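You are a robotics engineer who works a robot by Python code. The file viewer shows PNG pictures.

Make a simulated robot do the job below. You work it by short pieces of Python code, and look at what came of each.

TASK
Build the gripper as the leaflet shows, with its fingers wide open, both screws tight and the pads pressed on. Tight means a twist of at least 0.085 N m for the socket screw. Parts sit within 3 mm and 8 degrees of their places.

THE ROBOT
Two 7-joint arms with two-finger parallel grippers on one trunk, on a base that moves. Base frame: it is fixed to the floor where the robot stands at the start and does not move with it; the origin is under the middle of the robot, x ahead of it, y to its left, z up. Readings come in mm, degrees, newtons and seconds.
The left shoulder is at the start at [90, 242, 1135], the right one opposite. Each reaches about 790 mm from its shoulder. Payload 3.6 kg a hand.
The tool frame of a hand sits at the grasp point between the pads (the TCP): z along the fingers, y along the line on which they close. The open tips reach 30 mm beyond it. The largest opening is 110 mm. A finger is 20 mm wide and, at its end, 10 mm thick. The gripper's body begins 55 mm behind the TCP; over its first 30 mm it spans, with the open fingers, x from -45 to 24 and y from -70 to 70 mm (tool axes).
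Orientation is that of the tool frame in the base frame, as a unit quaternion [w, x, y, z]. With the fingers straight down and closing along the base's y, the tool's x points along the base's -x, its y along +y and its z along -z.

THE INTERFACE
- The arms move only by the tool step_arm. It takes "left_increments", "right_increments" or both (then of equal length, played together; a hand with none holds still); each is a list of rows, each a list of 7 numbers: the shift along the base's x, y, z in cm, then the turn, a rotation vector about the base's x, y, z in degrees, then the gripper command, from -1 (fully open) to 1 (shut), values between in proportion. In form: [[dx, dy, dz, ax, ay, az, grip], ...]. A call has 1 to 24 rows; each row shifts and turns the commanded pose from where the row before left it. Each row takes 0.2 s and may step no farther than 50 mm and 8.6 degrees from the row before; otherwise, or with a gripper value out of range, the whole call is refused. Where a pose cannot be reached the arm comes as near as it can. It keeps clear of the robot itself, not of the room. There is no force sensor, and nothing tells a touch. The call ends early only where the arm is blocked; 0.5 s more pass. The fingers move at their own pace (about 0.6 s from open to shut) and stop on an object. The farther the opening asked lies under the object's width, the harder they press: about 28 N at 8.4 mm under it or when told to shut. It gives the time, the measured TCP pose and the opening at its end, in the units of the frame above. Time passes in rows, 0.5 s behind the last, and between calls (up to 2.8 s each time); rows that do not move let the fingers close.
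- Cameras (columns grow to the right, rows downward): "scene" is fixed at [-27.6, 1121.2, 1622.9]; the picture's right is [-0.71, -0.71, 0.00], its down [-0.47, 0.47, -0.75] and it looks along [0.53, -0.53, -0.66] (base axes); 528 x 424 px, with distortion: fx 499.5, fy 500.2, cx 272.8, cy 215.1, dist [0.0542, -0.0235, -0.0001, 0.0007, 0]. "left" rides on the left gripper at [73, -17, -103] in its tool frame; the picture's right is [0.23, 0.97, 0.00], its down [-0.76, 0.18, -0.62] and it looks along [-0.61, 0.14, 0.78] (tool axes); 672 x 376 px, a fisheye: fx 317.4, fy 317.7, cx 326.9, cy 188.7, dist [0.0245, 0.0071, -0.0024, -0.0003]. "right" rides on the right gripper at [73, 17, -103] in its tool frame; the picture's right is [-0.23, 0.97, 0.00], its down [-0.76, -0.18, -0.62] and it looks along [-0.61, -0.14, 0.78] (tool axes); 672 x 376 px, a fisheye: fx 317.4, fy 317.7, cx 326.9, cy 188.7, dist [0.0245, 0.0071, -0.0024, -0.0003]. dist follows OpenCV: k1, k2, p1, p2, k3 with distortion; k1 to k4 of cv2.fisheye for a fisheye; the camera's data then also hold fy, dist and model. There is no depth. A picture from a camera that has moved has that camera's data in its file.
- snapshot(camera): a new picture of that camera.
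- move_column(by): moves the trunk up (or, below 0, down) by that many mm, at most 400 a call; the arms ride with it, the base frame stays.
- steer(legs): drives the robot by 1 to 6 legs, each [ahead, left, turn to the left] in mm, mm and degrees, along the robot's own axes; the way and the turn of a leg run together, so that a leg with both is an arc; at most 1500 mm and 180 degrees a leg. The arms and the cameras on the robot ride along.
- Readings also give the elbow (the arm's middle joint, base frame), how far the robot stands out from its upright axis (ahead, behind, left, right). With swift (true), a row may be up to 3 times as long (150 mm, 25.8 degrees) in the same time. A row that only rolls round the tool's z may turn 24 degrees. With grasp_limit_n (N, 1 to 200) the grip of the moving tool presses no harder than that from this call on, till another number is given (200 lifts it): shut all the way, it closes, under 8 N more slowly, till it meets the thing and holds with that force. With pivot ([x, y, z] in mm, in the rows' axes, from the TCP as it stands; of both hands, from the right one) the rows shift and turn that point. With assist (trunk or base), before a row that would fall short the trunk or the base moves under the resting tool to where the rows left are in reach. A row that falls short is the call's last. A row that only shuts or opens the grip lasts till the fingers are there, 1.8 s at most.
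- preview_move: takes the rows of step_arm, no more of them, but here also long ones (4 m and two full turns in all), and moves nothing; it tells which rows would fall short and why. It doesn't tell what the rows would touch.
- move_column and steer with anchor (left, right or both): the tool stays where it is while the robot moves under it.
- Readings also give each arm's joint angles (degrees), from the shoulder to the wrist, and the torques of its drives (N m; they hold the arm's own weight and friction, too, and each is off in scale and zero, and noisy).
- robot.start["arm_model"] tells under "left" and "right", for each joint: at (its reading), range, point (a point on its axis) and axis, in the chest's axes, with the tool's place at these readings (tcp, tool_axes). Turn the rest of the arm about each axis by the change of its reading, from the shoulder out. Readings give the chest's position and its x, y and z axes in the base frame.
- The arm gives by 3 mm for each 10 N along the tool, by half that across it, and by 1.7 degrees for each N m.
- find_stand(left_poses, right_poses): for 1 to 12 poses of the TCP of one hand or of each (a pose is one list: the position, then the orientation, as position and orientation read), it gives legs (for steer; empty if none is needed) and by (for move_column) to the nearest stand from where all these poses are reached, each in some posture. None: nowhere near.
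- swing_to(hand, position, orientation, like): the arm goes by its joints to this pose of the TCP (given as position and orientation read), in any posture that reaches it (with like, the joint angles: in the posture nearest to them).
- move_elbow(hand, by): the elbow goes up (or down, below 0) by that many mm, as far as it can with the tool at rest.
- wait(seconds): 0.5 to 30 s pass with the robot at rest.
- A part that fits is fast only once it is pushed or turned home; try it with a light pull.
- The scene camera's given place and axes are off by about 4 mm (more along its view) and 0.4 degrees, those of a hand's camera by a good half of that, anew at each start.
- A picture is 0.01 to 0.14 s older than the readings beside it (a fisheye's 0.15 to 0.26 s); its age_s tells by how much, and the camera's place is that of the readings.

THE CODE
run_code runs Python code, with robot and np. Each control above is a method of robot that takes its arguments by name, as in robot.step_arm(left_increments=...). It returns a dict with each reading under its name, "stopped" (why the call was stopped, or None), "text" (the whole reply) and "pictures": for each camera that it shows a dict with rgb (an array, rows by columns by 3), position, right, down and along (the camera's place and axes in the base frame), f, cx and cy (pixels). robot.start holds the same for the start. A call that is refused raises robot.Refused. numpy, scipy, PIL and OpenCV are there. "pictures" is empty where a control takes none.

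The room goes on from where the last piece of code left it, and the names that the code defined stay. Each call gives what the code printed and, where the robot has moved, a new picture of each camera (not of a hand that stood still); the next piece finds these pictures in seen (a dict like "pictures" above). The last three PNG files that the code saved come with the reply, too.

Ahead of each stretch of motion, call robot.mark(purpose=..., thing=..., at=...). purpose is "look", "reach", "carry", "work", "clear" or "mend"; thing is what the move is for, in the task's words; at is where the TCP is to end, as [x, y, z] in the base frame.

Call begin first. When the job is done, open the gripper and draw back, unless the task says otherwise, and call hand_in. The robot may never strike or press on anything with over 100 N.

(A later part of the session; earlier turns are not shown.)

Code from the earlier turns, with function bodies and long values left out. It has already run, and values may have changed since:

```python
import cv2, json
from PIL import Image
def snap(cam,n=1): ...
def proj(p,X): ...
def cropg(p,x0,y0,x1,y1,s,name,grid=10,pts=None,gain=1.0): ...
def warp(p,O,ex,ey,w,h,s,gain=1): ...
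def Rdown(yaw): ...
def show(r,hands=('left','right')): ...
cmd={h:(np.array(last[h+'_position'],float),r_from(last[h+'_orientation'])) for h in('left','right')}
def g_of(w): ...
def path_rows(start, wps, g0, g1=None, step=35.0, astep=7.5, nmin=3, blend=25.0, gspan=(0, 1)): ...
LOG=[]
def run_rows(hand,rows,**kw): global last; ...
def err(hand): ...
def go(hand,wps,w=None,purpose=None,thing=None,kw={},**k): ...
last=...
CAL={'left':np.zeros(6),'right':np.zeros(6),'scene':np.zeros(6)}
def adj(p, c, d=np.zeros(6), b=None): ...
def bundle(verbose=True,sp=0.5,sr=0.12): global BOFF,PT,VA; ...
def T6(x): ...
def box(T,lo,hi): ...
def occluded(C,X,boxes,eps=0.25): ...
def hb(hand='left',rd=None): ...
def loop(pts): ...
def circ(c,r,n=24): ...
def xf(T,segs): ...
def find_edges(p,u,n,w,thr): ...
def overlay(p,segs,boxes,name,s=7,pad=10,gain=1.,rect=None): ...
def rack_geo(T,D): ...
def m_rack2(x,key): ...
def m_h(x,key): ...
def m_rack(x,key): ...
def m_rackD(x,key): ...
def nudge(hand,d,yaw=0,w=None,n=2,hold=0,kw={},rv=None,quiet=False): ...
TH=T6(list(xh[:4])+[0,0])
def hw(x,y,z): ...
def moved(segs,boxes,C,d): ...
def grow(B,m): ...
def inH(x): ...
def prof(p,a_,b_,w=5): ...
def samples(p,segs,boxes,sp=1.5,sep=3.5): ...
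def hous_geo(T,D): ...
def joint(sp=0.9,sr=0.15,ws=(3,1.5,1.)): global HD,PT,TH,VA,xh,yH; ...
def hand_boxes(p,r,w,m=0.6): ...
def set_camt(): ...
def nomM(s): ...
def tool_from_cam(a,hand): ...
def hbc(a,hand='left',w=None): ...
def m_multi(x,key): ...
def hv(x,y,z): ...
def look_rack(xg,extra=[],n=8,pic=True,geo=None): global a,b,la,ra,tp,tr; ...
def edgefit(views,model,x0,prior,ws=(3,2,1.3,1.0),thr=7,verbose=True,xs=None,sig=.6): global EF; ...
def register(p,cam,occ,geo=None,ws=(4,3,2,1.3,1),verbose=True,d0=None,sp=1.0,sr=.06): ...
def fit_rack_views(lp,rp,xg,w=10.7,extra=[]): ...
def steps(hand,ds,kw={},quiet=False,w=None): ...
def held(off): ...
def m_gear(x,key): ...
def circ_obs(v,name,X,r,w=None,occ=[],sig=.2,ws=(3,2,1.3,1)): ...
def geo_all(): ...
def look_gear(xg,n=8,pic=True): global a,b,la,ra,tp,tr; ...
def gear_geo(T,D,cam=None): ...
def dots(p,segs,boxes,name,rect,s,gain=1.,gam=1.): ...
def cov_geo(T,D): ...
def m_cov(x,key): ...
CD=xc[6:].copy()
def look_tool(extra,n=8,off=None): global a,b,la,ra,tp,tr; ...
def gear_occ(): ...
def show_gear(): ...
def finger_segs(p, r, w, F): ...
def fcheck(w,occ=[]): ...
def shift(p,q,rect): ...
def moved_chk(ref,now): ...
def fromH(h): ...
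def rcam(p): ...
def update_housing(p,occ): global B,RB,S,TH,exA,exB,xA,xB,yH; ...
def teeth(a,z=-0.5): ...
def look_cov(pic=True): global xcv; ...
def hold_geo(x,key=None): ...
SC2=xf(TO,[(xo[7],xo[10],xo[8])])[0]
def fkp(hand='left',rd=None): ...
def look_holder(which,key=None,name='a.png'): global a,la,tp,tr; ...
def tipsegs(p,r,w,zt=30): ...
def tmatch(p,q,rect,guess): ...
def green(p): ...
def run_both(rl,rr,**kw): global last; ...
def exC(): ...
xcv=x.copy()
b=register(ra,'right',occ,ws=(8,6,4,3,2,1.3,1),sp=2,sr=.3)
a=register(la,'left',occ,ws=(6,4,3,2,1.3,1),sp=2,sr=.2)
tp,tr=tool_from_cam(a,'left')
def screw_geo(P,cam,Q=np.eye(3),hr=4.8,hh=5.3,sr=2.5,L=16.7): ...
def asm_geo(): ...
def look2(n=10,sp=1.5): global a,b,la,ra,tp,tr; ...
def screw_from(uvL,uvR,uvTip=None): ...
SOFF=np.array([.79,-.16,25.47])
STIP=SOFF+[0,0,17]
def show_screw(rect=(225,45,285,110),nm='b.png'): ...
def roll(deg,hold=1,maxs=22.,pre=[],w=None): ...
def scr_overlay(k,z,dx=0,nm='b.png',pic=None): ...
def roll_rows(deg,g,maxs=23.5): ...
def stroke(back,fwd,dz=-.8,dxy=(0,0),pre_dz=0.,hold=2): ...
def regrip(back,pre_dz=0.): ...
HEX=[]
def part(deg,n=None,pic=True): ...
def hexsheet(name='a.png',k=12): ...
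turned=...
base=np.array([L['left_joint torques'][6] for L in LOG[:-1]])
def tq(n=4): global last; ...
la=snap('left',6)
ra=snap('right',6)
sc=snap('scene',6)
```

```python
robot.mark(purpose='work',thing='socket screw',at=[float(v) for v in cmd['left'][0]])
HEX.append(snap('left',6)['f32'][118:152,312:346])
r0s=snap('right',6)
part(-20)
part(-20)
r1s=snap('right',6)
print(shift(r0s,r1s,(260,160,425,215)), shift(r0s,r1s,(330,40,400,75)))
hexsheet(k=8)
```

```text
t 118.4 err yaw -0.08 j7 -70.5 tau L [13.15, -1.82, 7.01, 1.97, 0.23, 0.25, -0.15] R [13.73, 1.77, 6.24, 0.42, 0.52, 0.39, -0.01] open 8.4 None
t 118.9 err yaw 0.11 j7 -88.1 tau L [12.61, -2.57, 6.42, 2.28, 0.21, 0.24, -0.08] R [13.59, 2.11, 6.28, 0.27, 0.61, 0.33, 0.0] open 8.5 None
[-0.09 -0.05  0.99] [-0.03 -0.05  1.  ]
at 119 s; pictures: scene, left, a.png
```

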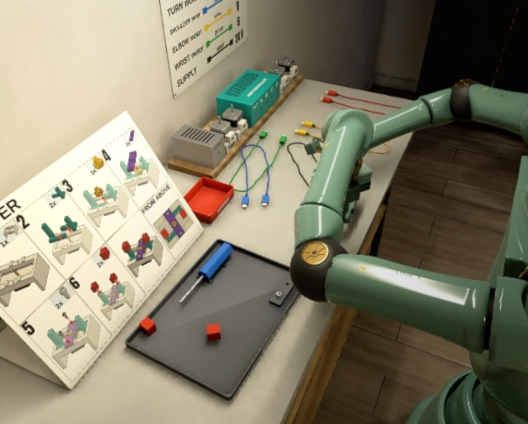

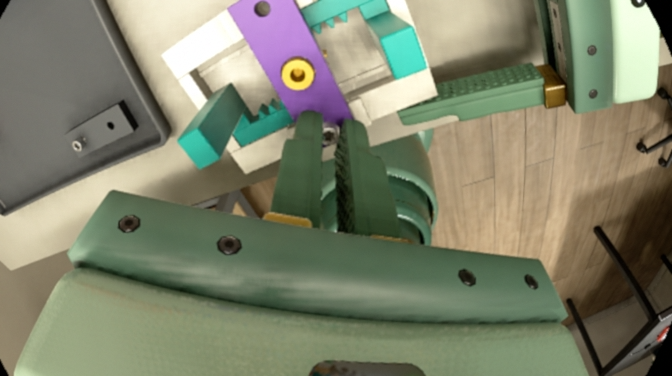

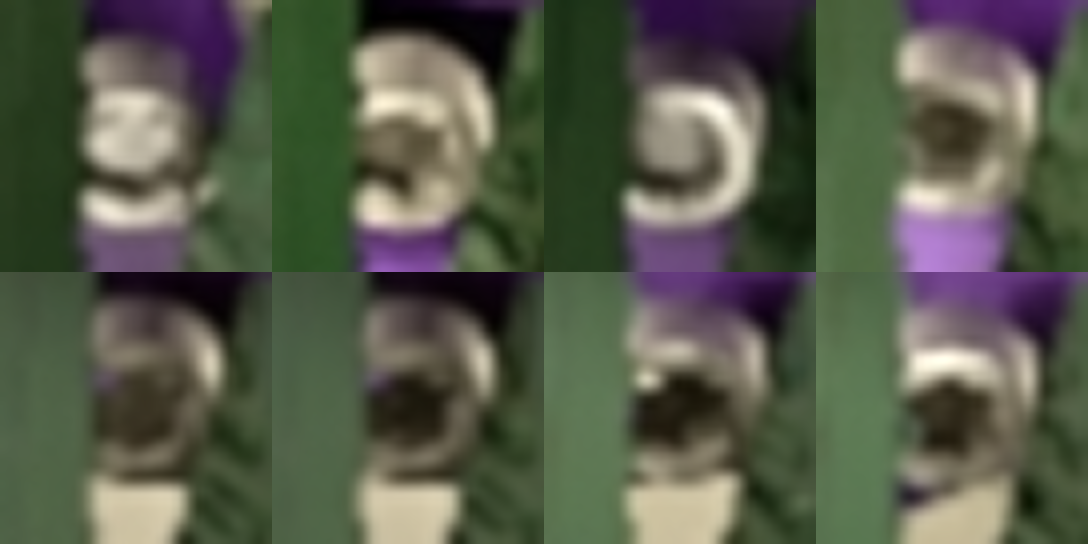

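```python
h0=snap('left',24)
part(-30,pic=False)
h1=snap('left',24)
def headrect(p,s=40,w=16,zt=27.3):
    q=adj(p,CAL['left']);t_,r_=tool_from_cam(q,'left');M=r_.as_matrix()
    C=t_+r_.apply([.8,-.1,zt]);rt=M[:,1];dn=-M[:,0]
    o=warp(q,C-rt*w/2-dn*w/2,rt,dn,w,w,s,1).astype(np.float32)
    return np.clip(255*(o/np.percentile(o,99))**.8,0,255).astype(np.uint8)
Image.fromarray(np.concatenate([headrect(h0),headrect(h1)],1)).save('a.png')
```

```text
t 119.7 err yaw 0.07 j7 -113.4 tau L [12.76, -2.17, 6.59, 2.75, 0.07, -0.14, -0.15] R [13.62, 3.09, 6.15, -0.15, 0.47, 0.19, 0.1] open 7.6 None
at 120 s; pictures: scene, left, a.png
```

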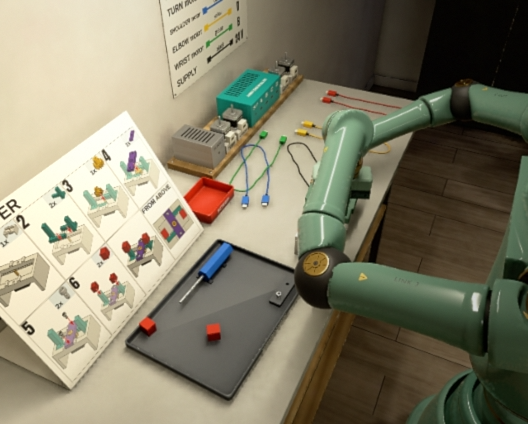

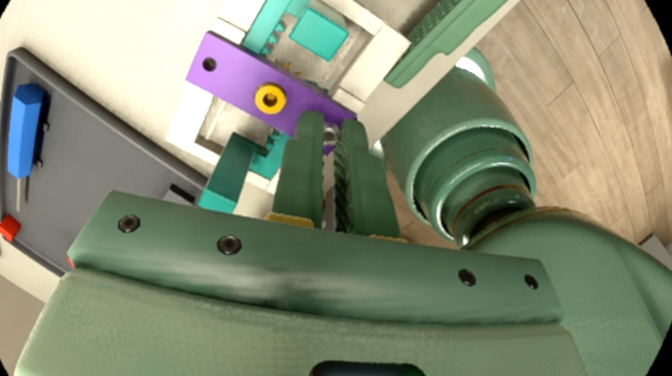

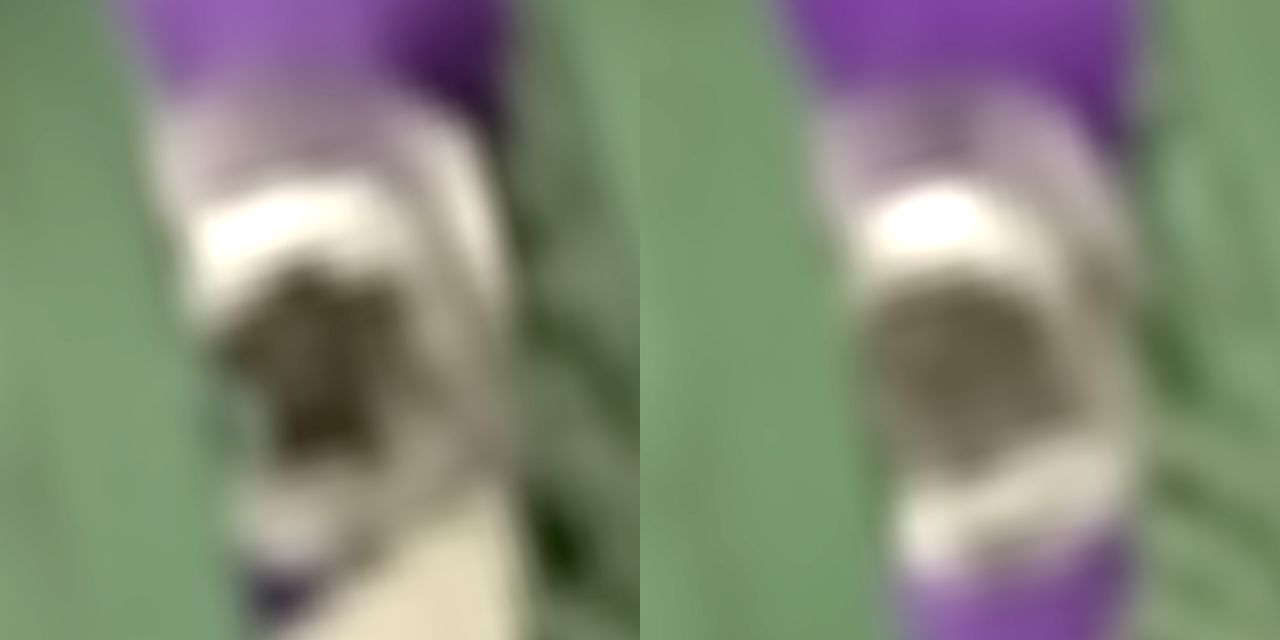

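```python
psi=-229.
p2=SC2+[0,0,41.]
wps=[(hw(-32,0.2,56),Rdown(-215)),(hw(-32,5,92),Rdown(-160)),(hw(5,120,85),Rdown(-40)),(p2+[0,0,28],Rdown(52)),(p2,Rdown(68))]
rows=[[0,0,0,0,0,0,g_of(20)]]+path_rows(cmd['left'],wps,g_of(20),step=30,astep=21,blend=20)
print(len(rows),np.round(rows,1))
pv=robot.preview_move(left_increments=rows);print(pv['text'])
```

```text
18 [[ 0.   0.   0.   0.   0.   0.   0.6]
 [-0.   0.   0.9  0.   0.   8.8  0.6]
 [-0.   0.1  1.4  0.   0.  17.7  0.6]
 [-0.1  0.2  1.3  0.   0.  19.6  0.6]
 [-0.1  0.3  1.1  0.   0.  19.6  0.6]
 [-0.2  1.5  0.3  0.   0.  19.6  0.6]
 [-0.3  2.  -0.1  0.   0.  19.6  0.6]
 [-0.3  2.  -0.1  0.   0.  19.6  0.6]
 [-0.3  2.  -0.1  0.   0.  19.6  0.6]
 [-0.3  2.  -0.1  0.   0.  19.6  0.6]
 [-0.3  1.9 -0.2  0.   0.  19.6  0.6]
 [-0.2  1.7 -0.7  0.   0.  19.6  0.6]
 [-0.1  1.5 -1.   0.   0.  19.6  0.6]
 [-0.1  1.5 -1.   0.   0.  19.6  0.6]
 [-0.1  1.5 -1.   0.   0.  19.6  0.6]
 [-0.1  1.3 -1.3  0.   0.  19.5  0.6]
 [-0.   0.2 -1.6  0.   0.  10.4  0.6]
 [ 0.   0.  -0.8  0.   0.   4.8  0.6]]
every row is in reach
at 120 s; pictures: scene
```

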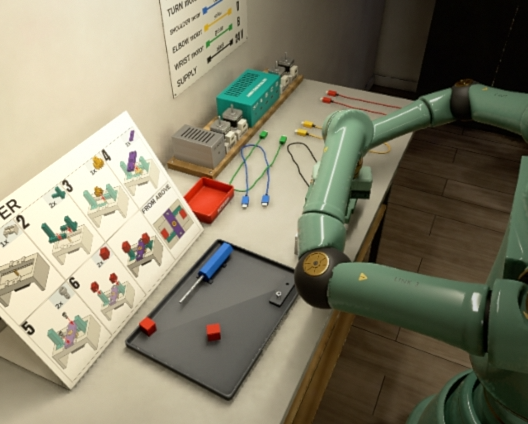

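```python
robot.mark(purpose='reach',thing='socket screw',at=[float(v) for v in p2])
run_rows('left',rows+[[0,0,0,0,0,0,g_of(20)]]*2,kw if False else None) if False else run_rows('left',rows+[[0,0,0,0,0,0,g_of(20)]]*2,swift=True)
show(last);print(err('left'))
look_holder(SC2,'two')
```

```text
t 124.3 stopped None
left [401.7, 675.9, 920.3] yaw 67.98 z [-0.0039, 0.0022, -1.0] open 19.7
   q [125.2, 26.3, -126.2, 101.4, 128.8, -73.9, 132.3] tau [13.34, 0.1, 6.74, -1.31, 0.18, -0.02, -0.07]
right [483.0, 436.5, 910.8] yaw -64.38 z [-0.4162, 0.8718, -0.2583] open 79.9
   q [75.6, 50.4, -85.4, 91.6, -40.6, 59.5, -112.8] tau [13.18, 3.25, 6.73, -0.18, 0.59, 0.1, 0.02]
(array([-0.6, -0.3, -1.4]), array([ 0.13,  0.22, -0.02]))
reg left [-0.46 -0.82  0.84 -0.    0.01  0.01] [94] 0.24
reg left [-0.49 -0.81  0.81 -0.   -0.    0.  ] [94] 0.25
tp [401.46 675.79 920.87] fk [404.02 676.23 920.72] cmd [402.3 676.2 921.7] screw in tool [-0.67 -0.65 40.18] [0.19 0.26 0.47 0.06 0.06 0.06]
at 124 s; pictures: scene, left, a.png
```

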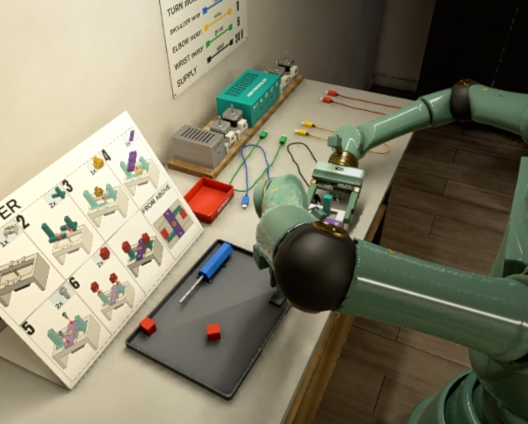

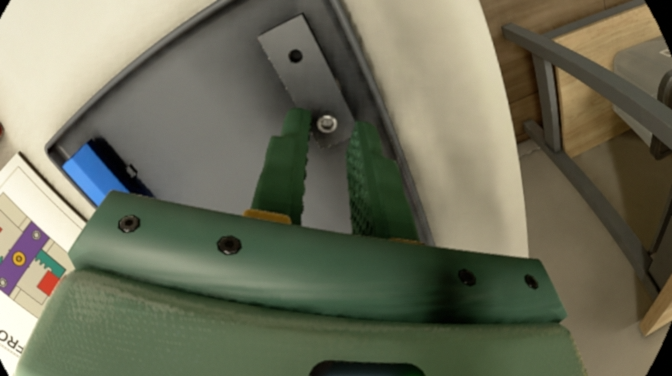

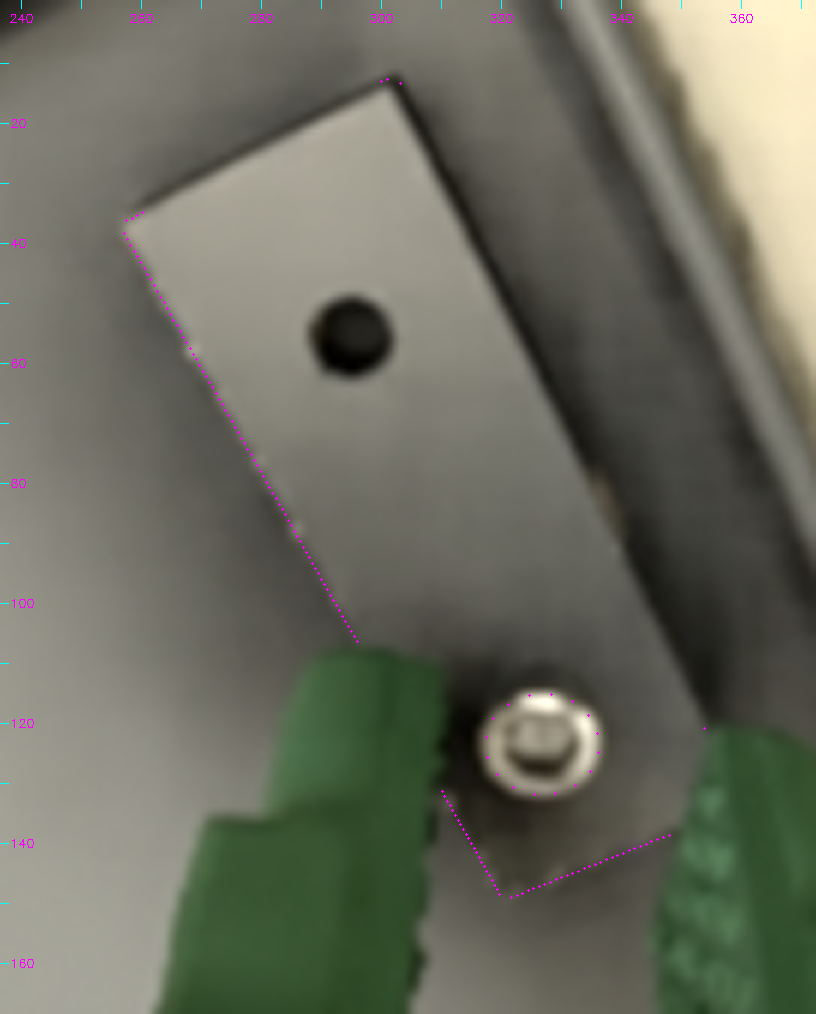

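```python
d=np.r_[SC2[:2]-tp[:2],-14.2]
robot.mark(purpose='reach',thing='socket screw',at=[float(v) for v in cmd['left'][0]+d])
steps('left',[d*.45,d*.37,d*.18,[0,0,0],[0,0,0]])
look_holder(SC2,'two')
```

```text
t 125.3 stopped None
left [403.0, 675.6, 907.1] yaw 67.98 z [-0.0039, 0.0022, -1.0] open 19.7
   q [123.5, 26.0, -126.6, 100.8, 127.0, -72.6, 132.2] tau [14.2, -0.02, 6.37, -0.83, 0.05, 0.08, -0.01]
   err [-0.15 -1.01 -0.4 ] [ 0.13  0.22 -0.02]
reg left [ 0.52 -0.69  1.54  0.    0.01 -0.  ] [86] 0.26
reg left [ 0.49 -0.69  1.48  0.01 -0.   -0.  ] [87] 0.26
tp [402.92 676.45 906.85] fk [405.23 677.11 907.32] cmd [403.15 676.61 907.5 ] screw in tool [ 0.45  0.47 26.15] [0.18 0.24 0.42 0.06 0.06 0.06]
at 125 s; pictures: scene, left, a.png
```

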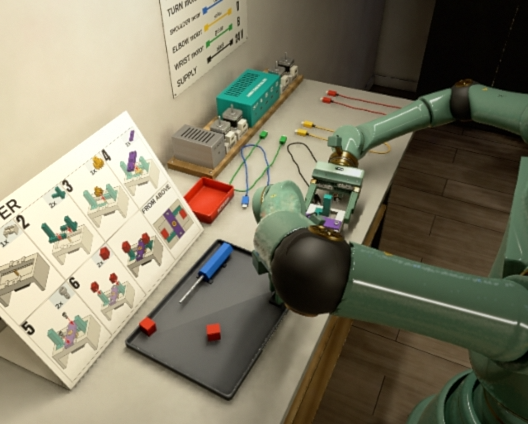

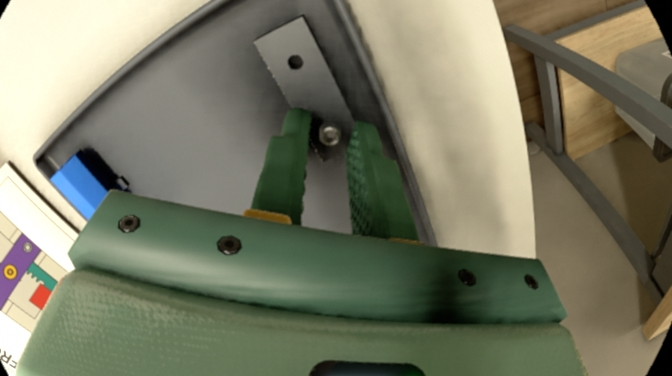

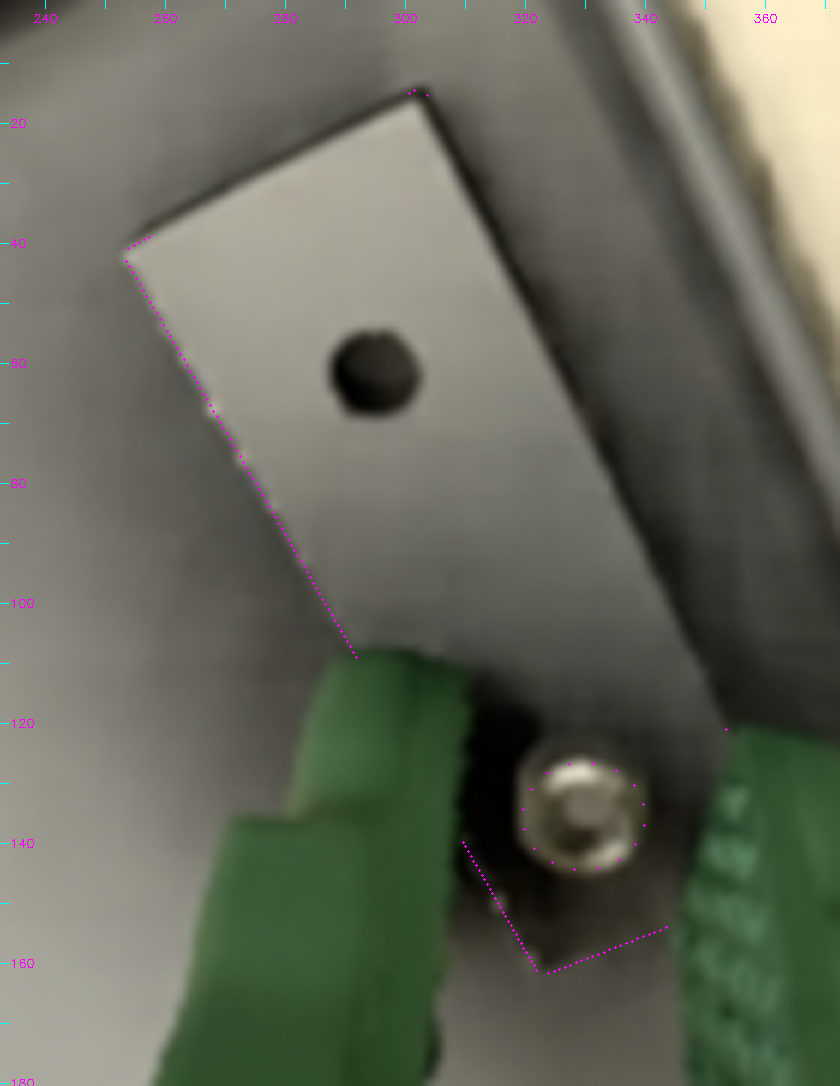

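```python
steps('left',[[-.2,-.1,-.6]],w=0)
if 8<last['left_opening']<10.5:
    p=cmd['left'][0]
    go('left',[(p+[0,0,45],Rdown(68)),(hw(35,130,66),Rdown(68)),(hw(35,40,68),Rdown(68)),(hw(32.1,-.2,57),Rdown(68))],purpose='carry',thing='socket screw',step=30,blend=20)
    steps('left',[[0,0,0]]*2,quiet=True)
    look2()
    cropg(a,300,105,360,165,14,'a.png',gain=1.2);cropg(b,330,5,420,85,12,'b.png',gain=1.2)
```

```text
t 126.0 stopped None
left [403.0, 676.0, 908.0] yaw 67.98 z [-0.0039, 0.0022, -1.0] open 8.8
   q [123.5, 26.0, -126.6, 100.9, 126.9, -72.6, 132.3] tau [13.69, -0.59, 6.19, -0.85, 0.11, 0.05, -0.01]
   err [ 0.05 -0.51  1.1 ] [ 0.13  0.22 -0.02]
t 128.4 stopped None
left [484.2, 508.7, 968.7] yaw 67.98 z [-0.0039, 0.0022, -1.0] open 8.8
   q [123.3, -3.9, -118.0, 72.2, 146.1, -84.8, 137.6] tau [15.07, 3.3, 5.81, -2.11, 0.0, 0.13, -0.02]
   err [-0.04 -0.24 -0.03] [ 0.13  0.22 -0.02]
reg left [ 1.79  0.9  -0.71 -0.03  0.65 -0.19] [719] 0.35
housing in right cam [-1.02  0.01  0.92]
tcp H [33.28  0.18 55.55] fk [33.63  0.4  57.  ] cmd [32.1 -0.2 57. ]
at 129 s; pictures: scene, left, a.png, b.png
```

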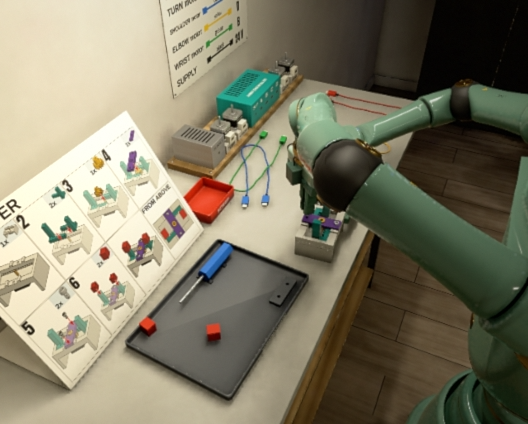

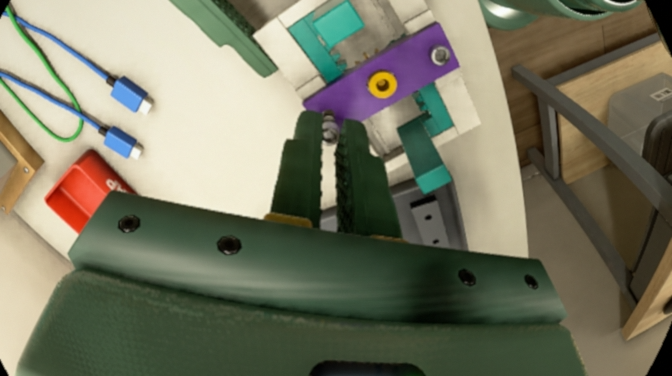

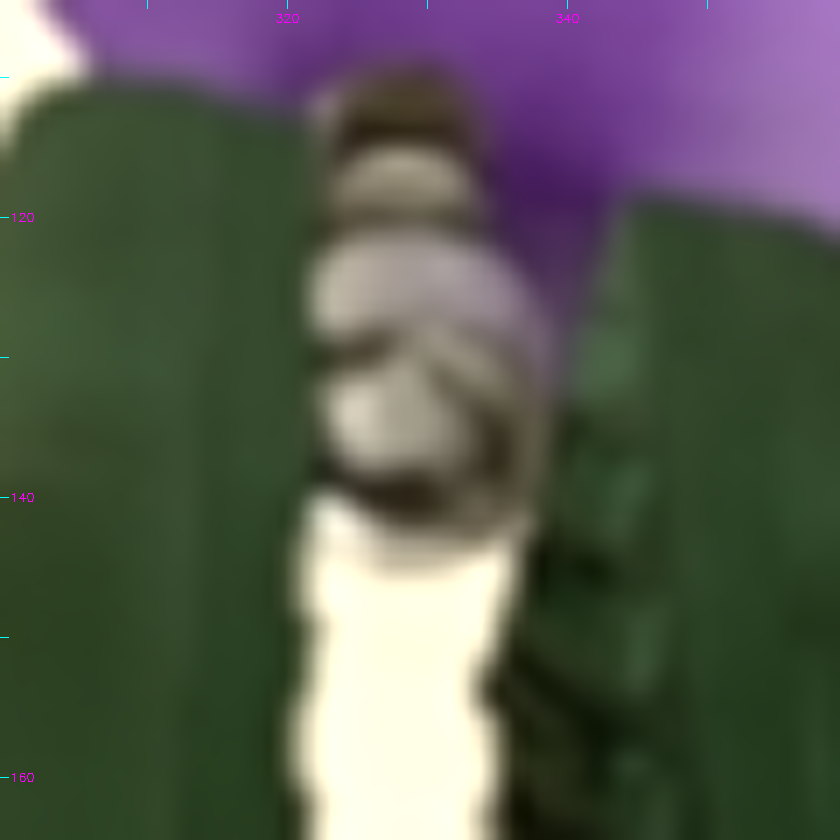

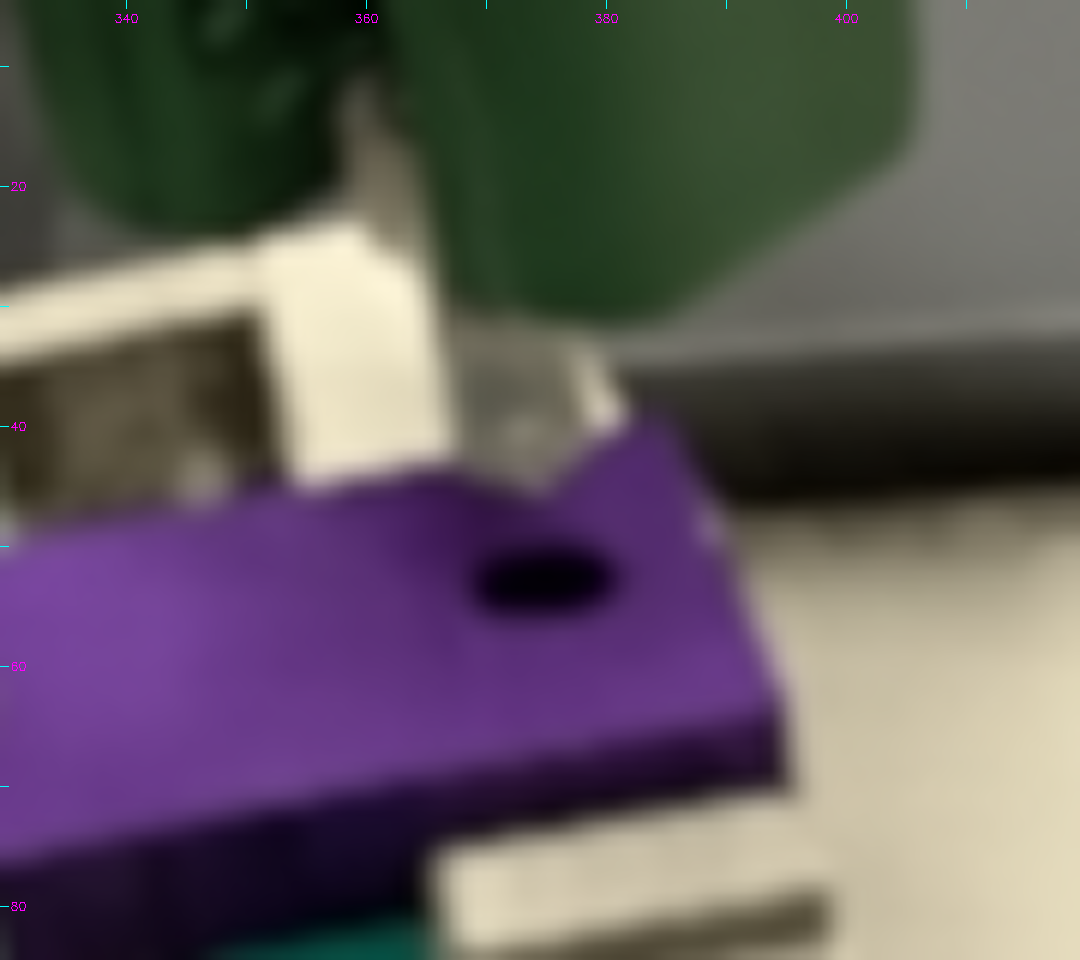

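```python
print(xcv,CD, SOFF,STIP)
print('head',held(SOFF),'tip',held(STIP))
print('proj head L',proj(a,(tp+tr.apply(SOFF))[None]),'tip R',proj(b,(tp+tr.apply(STIP))[None]),'tip L',proj(a,(tp+tr.apply(STIP))[None]))
G=asm_geo()
P=tp+tr.apply(SOFF)
s_,b_=m_cov(xcv,None)
dots(a,np.r_[screw_geo(P,a['position'],sr=3,L=17),G[0]],hbc(a),'a.png',(290,10,480,160),7,gam=.8)
dots(b,np.r_[screw_geo(P,b['position'],sr=3,L=17),G[0]],hbc(a),'b.png',(230,5,430,140),6,gam=.8)
```

```text
[455.51 495.16 919.55  25.11  -0.08  -0.26] [40.16 13.14  7.03 32.16  3.08  7.36] [ 0.79 -0.16 25.47] [ 0.79 -0.16 42.47]
head [32.49 -0.32 30.08] tip [32.28 -0.22 13.08]
proj head L [[328.7 135.5]] tip R [[374.    44.92]] tip L [[328.56 119.4 ]]
at 129 s; pictures: a.png, b.png
```

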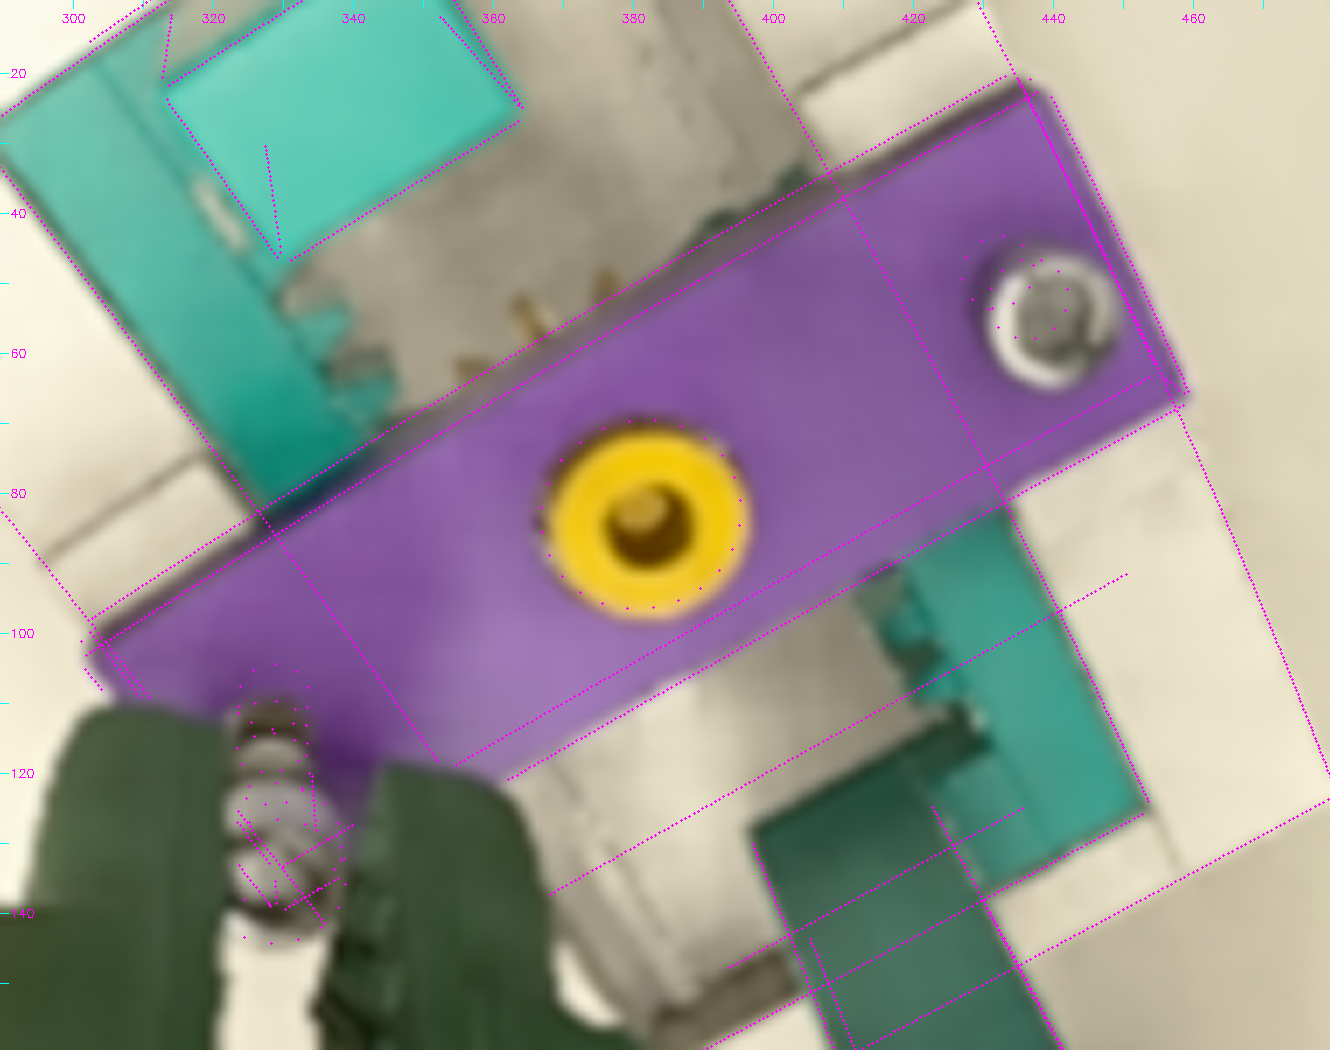

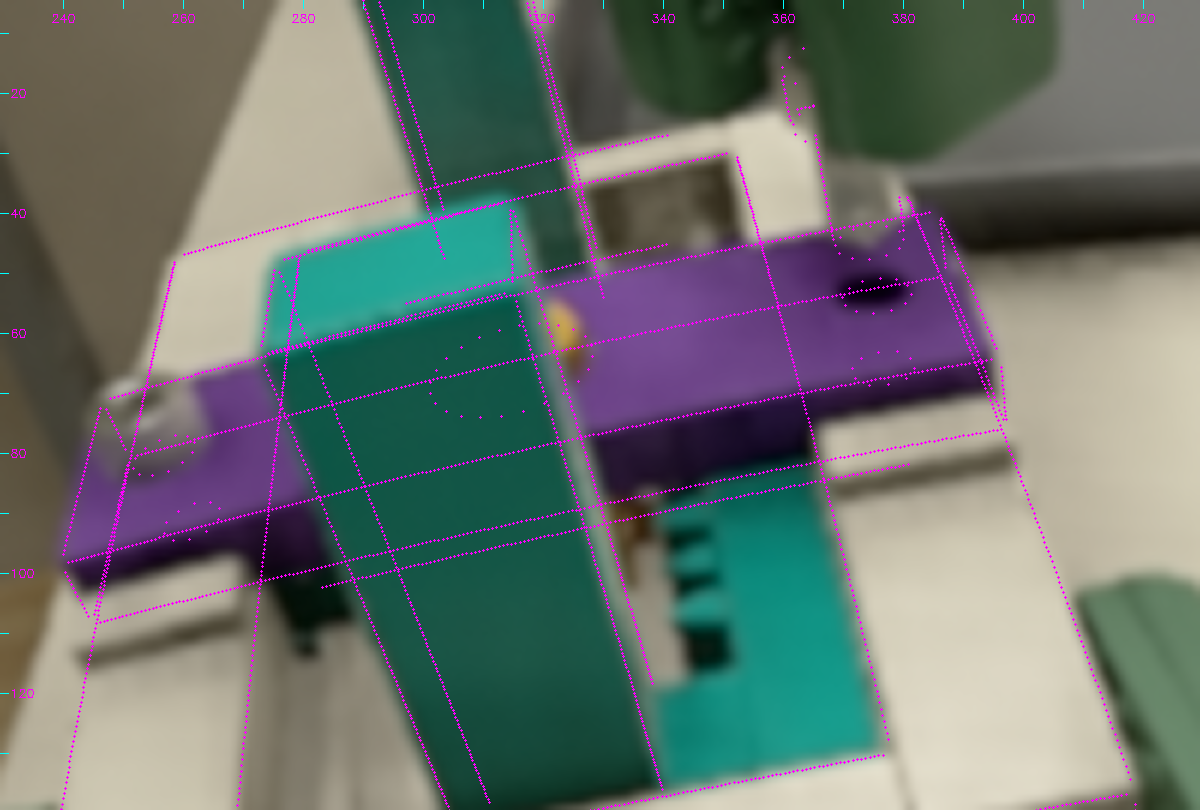

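```python
robot.mark(purpose='carry',thing='socket screw',at=[float(v) for v in hw(32,-.2,43)])
steps('left',[hv(-.2,0,-3.5),hv(0,0,-3),hv(0,0,-2.5),hv(0,0,-2),[0,0,0],[0,0,0]])
look2();print('head',held(SOFF),'tip',held(STIP))
P=tp+tr.apply(SOFF);s_,b_=m_cov(xcv,None)
dots(a,np.r_[screw_geo(P,a['position'],sr=3,L=17),s_[12:36]],hbc(a),'a.png',(300,105,360,165),12,gam=.8)
dots(b,np.r_[screw_geo(P,b['position'],sr=3,L=17),s_[12:36]],hbc(a),'b.png',(330,5,420,85),10,gam=.8)
```

```text
t 130.2 stopped None
left [485.8, 506.7, 963.6] yaw 68.08 z [0.0044, 0.0006, -1.0] open 8.8
   q [122.6, -4.2, -118.1, 71.9, 145.3, -84.1, 137.5] tau [9.51, 0.58, 3.21, -0.36, 0.33, 0.43, 0.0]
   err [ 1.74 -2.15  5.87] [ 0.03 -0.25  0.08]
reg left [ 0.65  0.1  -0.4   0.14  0.2  -0.24] [766] 0.26
housing in right cam [-1.15 -0.03  0.91]
tcp H [32.83 -1.53 50.34] fk [30.44 -2.17 52.75] cmd [31.9 -0.2 46. ]
head [32.33 -2.06 24.86] tip [32.32 -1.98  7.86]
at 130 s; pictures: scene, left, a.png, b.png
```

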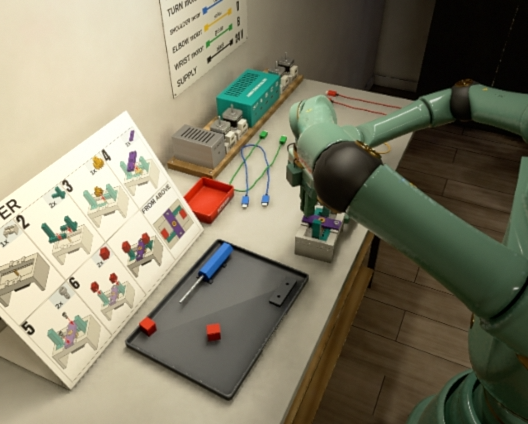

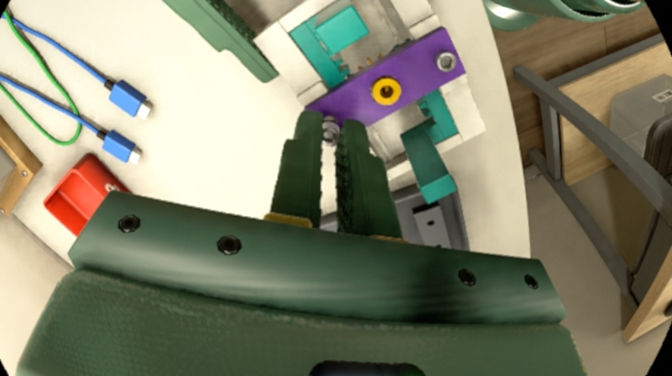

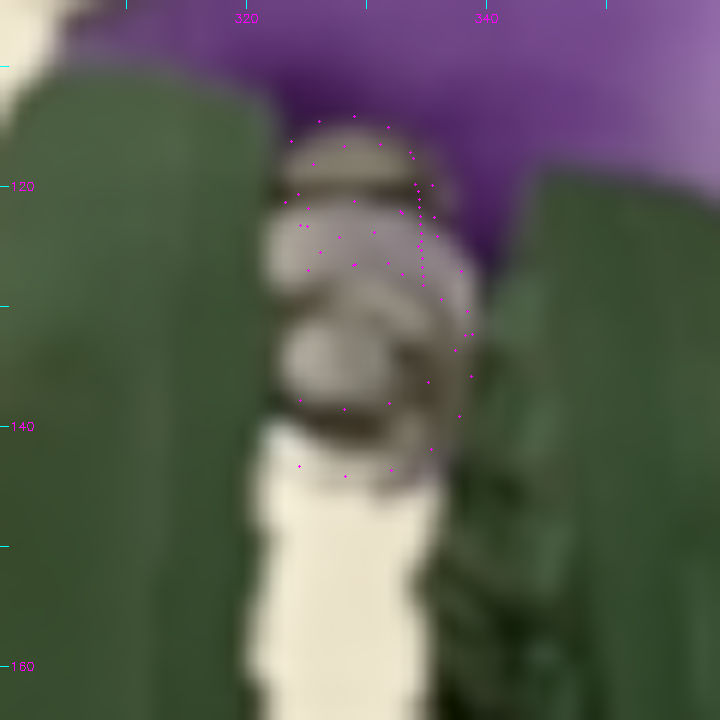

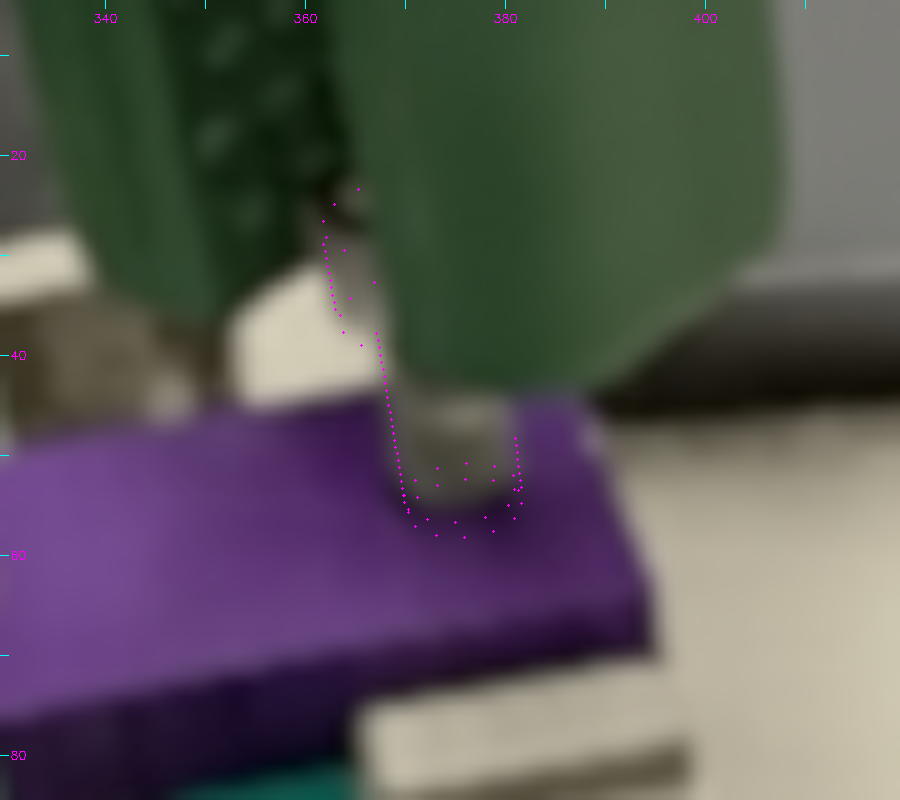

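```python
robot.mark(purpose='mend',thing='socket screw',at=[float(v) for v in hw(31.9,.6,51)])
steps('left',[hv(0,.2,3),hv(0,.5,2),[0,0,0],[0,0,0]])
look2();print('head',held(SOFF),'tip',held(STIP))
def sv():
    P=tp+tr.apply(SOFF);s_,b_=m_cov(xcv,None)
    dots(a,np.r_[screw_geo(P,a['position'],sr=3,L=17),s_[12:36]],hbc(a),'a.png',(300,105,360,165),12,gam=.8)
    dots(b,np.r_[screw_geo(P,b['position'],sr=3,L=17),s_[12:36]],hbc(a),'b.png',(330,5,420,85),10,gam=.8)
sv()
```

```text
t 131.1 stopped None
left [486.1, 506.6, 963.7] yaw 67.98 z [-0.0011, 0.0017, -1.0] open 8.8
   q [122.6, -4.2, -118.1, 71.7, 145.6, -84.4, 137.5] tau [13.64, 2.99, 5.38, -2.17, -0.03, 0.21, -0.03]
   err [ 2.34 -2.88  0.97] [ 0.1   0.06 -0.02]
reg left [ 1.    0.98 -0.23 -0.02  0.73 -0.08] [762] 0.37
housing in right cam [-1.13 -0.01  0.91]
tcp H [33.42 -1.71 50.22] fk [33.43 -2.07 51.7 ] cmd [31.9  0.5 51. ]
head [32.65 -2.21 24.75] tip [32.45 -2.12  7.75]
at 131 s; pictures: scene, a.png, b.png
```

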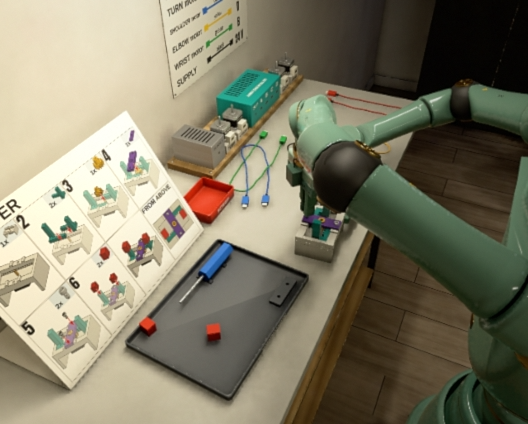

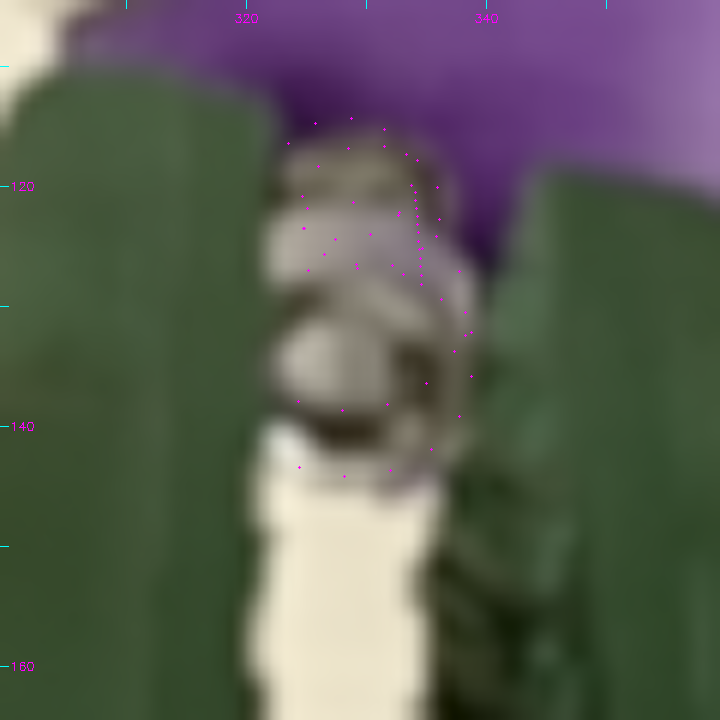

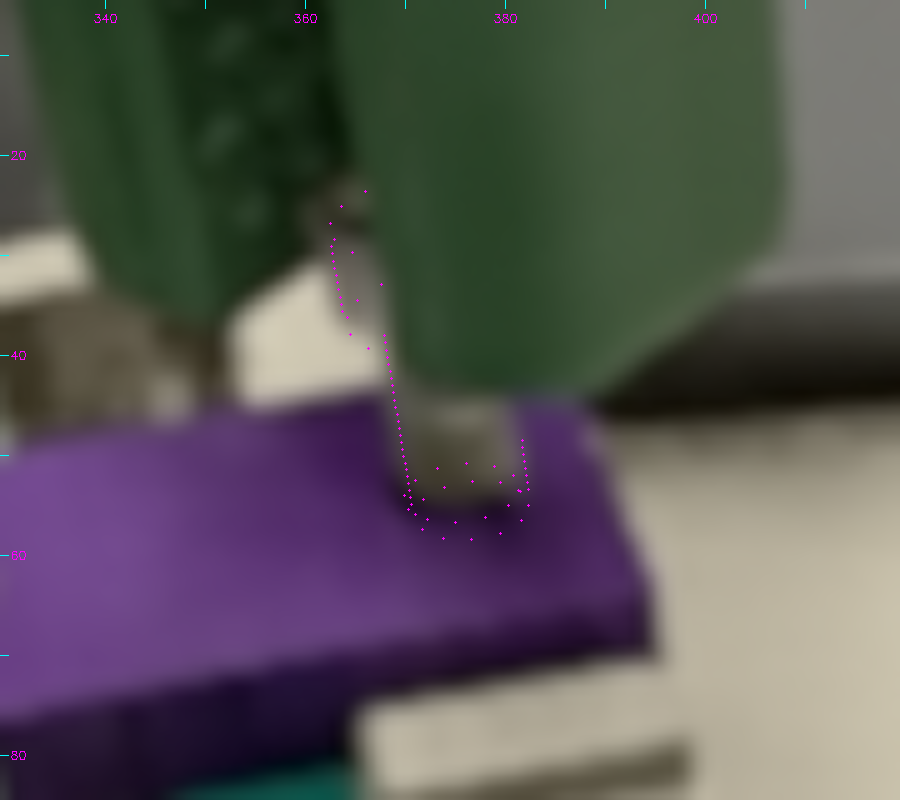

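```python
steps('left',[hv(-.3,.3,1.2),[0,0,0],[0,0,0]])
look2();print('head',held(SOFF),'tip',held(STIP));sv()
```

```text
t 131.8 stopped None
left [485.1, 508.7, 962.9] yaw 67.98 z [-0.0011, 0.0017, -1.0] open 8.8
   q [122.7, -4.0, -118.0, 72.0, 145.5, -84.4, 137.5] tau [14.52, 2.16, 5.65, -2.44, 0.1, 0.02, -0.02]
   err [ 1.74 -0.92 -1.03] [ 0.1   0.06 -0.02]
reg left [ 3.02  0.81 -1.28  0.08  0.67 -0.02] [720] 0.36
housing in right cam [-1.4  -0.01  0.91]
tcp H [33.65 -0.69 50.66] fk [33.33 -1.39 52.55] cmd [31.6  0.8 52.2]
head [32.89 -1.21 25.19] tip [32.7  -1.12  8.2 ]
at 132 s; pictures: scene, a.png, b.png
```

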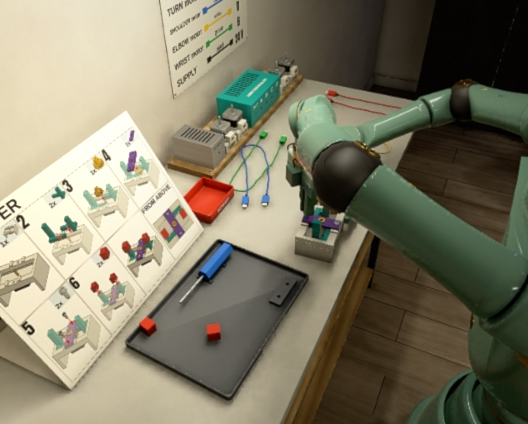

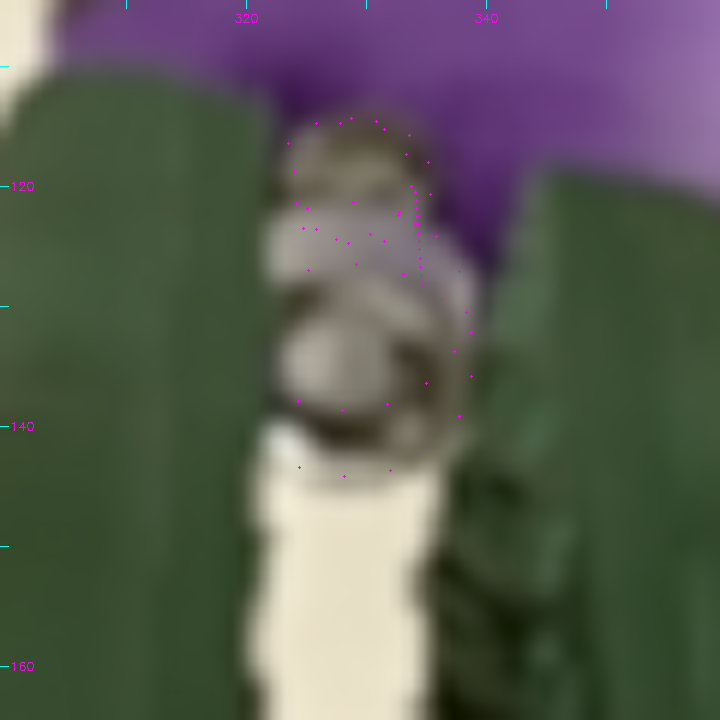

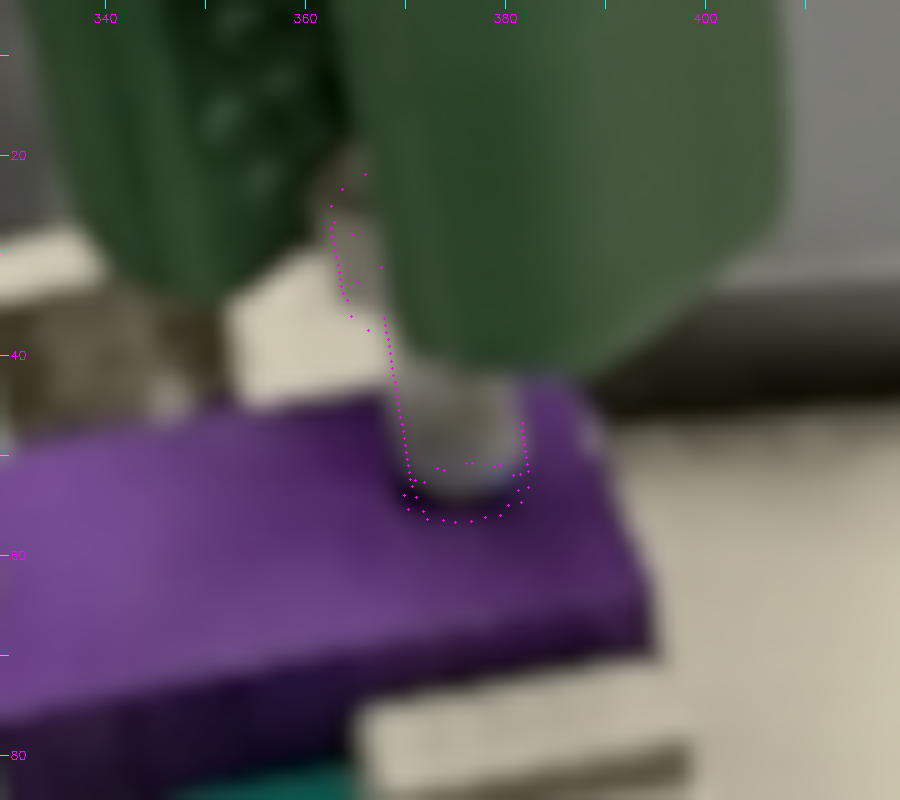

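```python
steps('left',[hv(-.4,.7,0),hv(0,0,-1),hv(0,0,-1.5),hv(0,0,-1.5),[0,0,0],[0,0,0]])
look2();print('head',held(SOFF),'tip',held(STIP));sv()
```

```text
t 133.1 stopped None
left [484.0, 509.6, 960.6] yaw 67.98 z [-0.0011, 0.0017, -1.0] open 8.8
   q [122.6, -3.8, -118.2, 72.6, 145.0, -83.8, 137.7] tau [14.59, 2.62, 5.78, -2.38, 0.09, 0.03, -0.03]
   err [ 1.31 -0.48  0.67] [ 0.1   0.06 -0.02]
reg left [ 1.32  1.3  -0.68 -0.05  0.67 -0.13] [786] 0.37
housing in right cam [-1.3  -0.01  0.91]
tcp H [32.35  0.41 47.62] fk [32.53 -0.27 49.76] cmd [31.2  1.5 48.2]
head [31.55 -0.1  22.15] tip [31.34 -0.01  5.16]
at 133 s; pictures: scene, left, a.png, b.png
```

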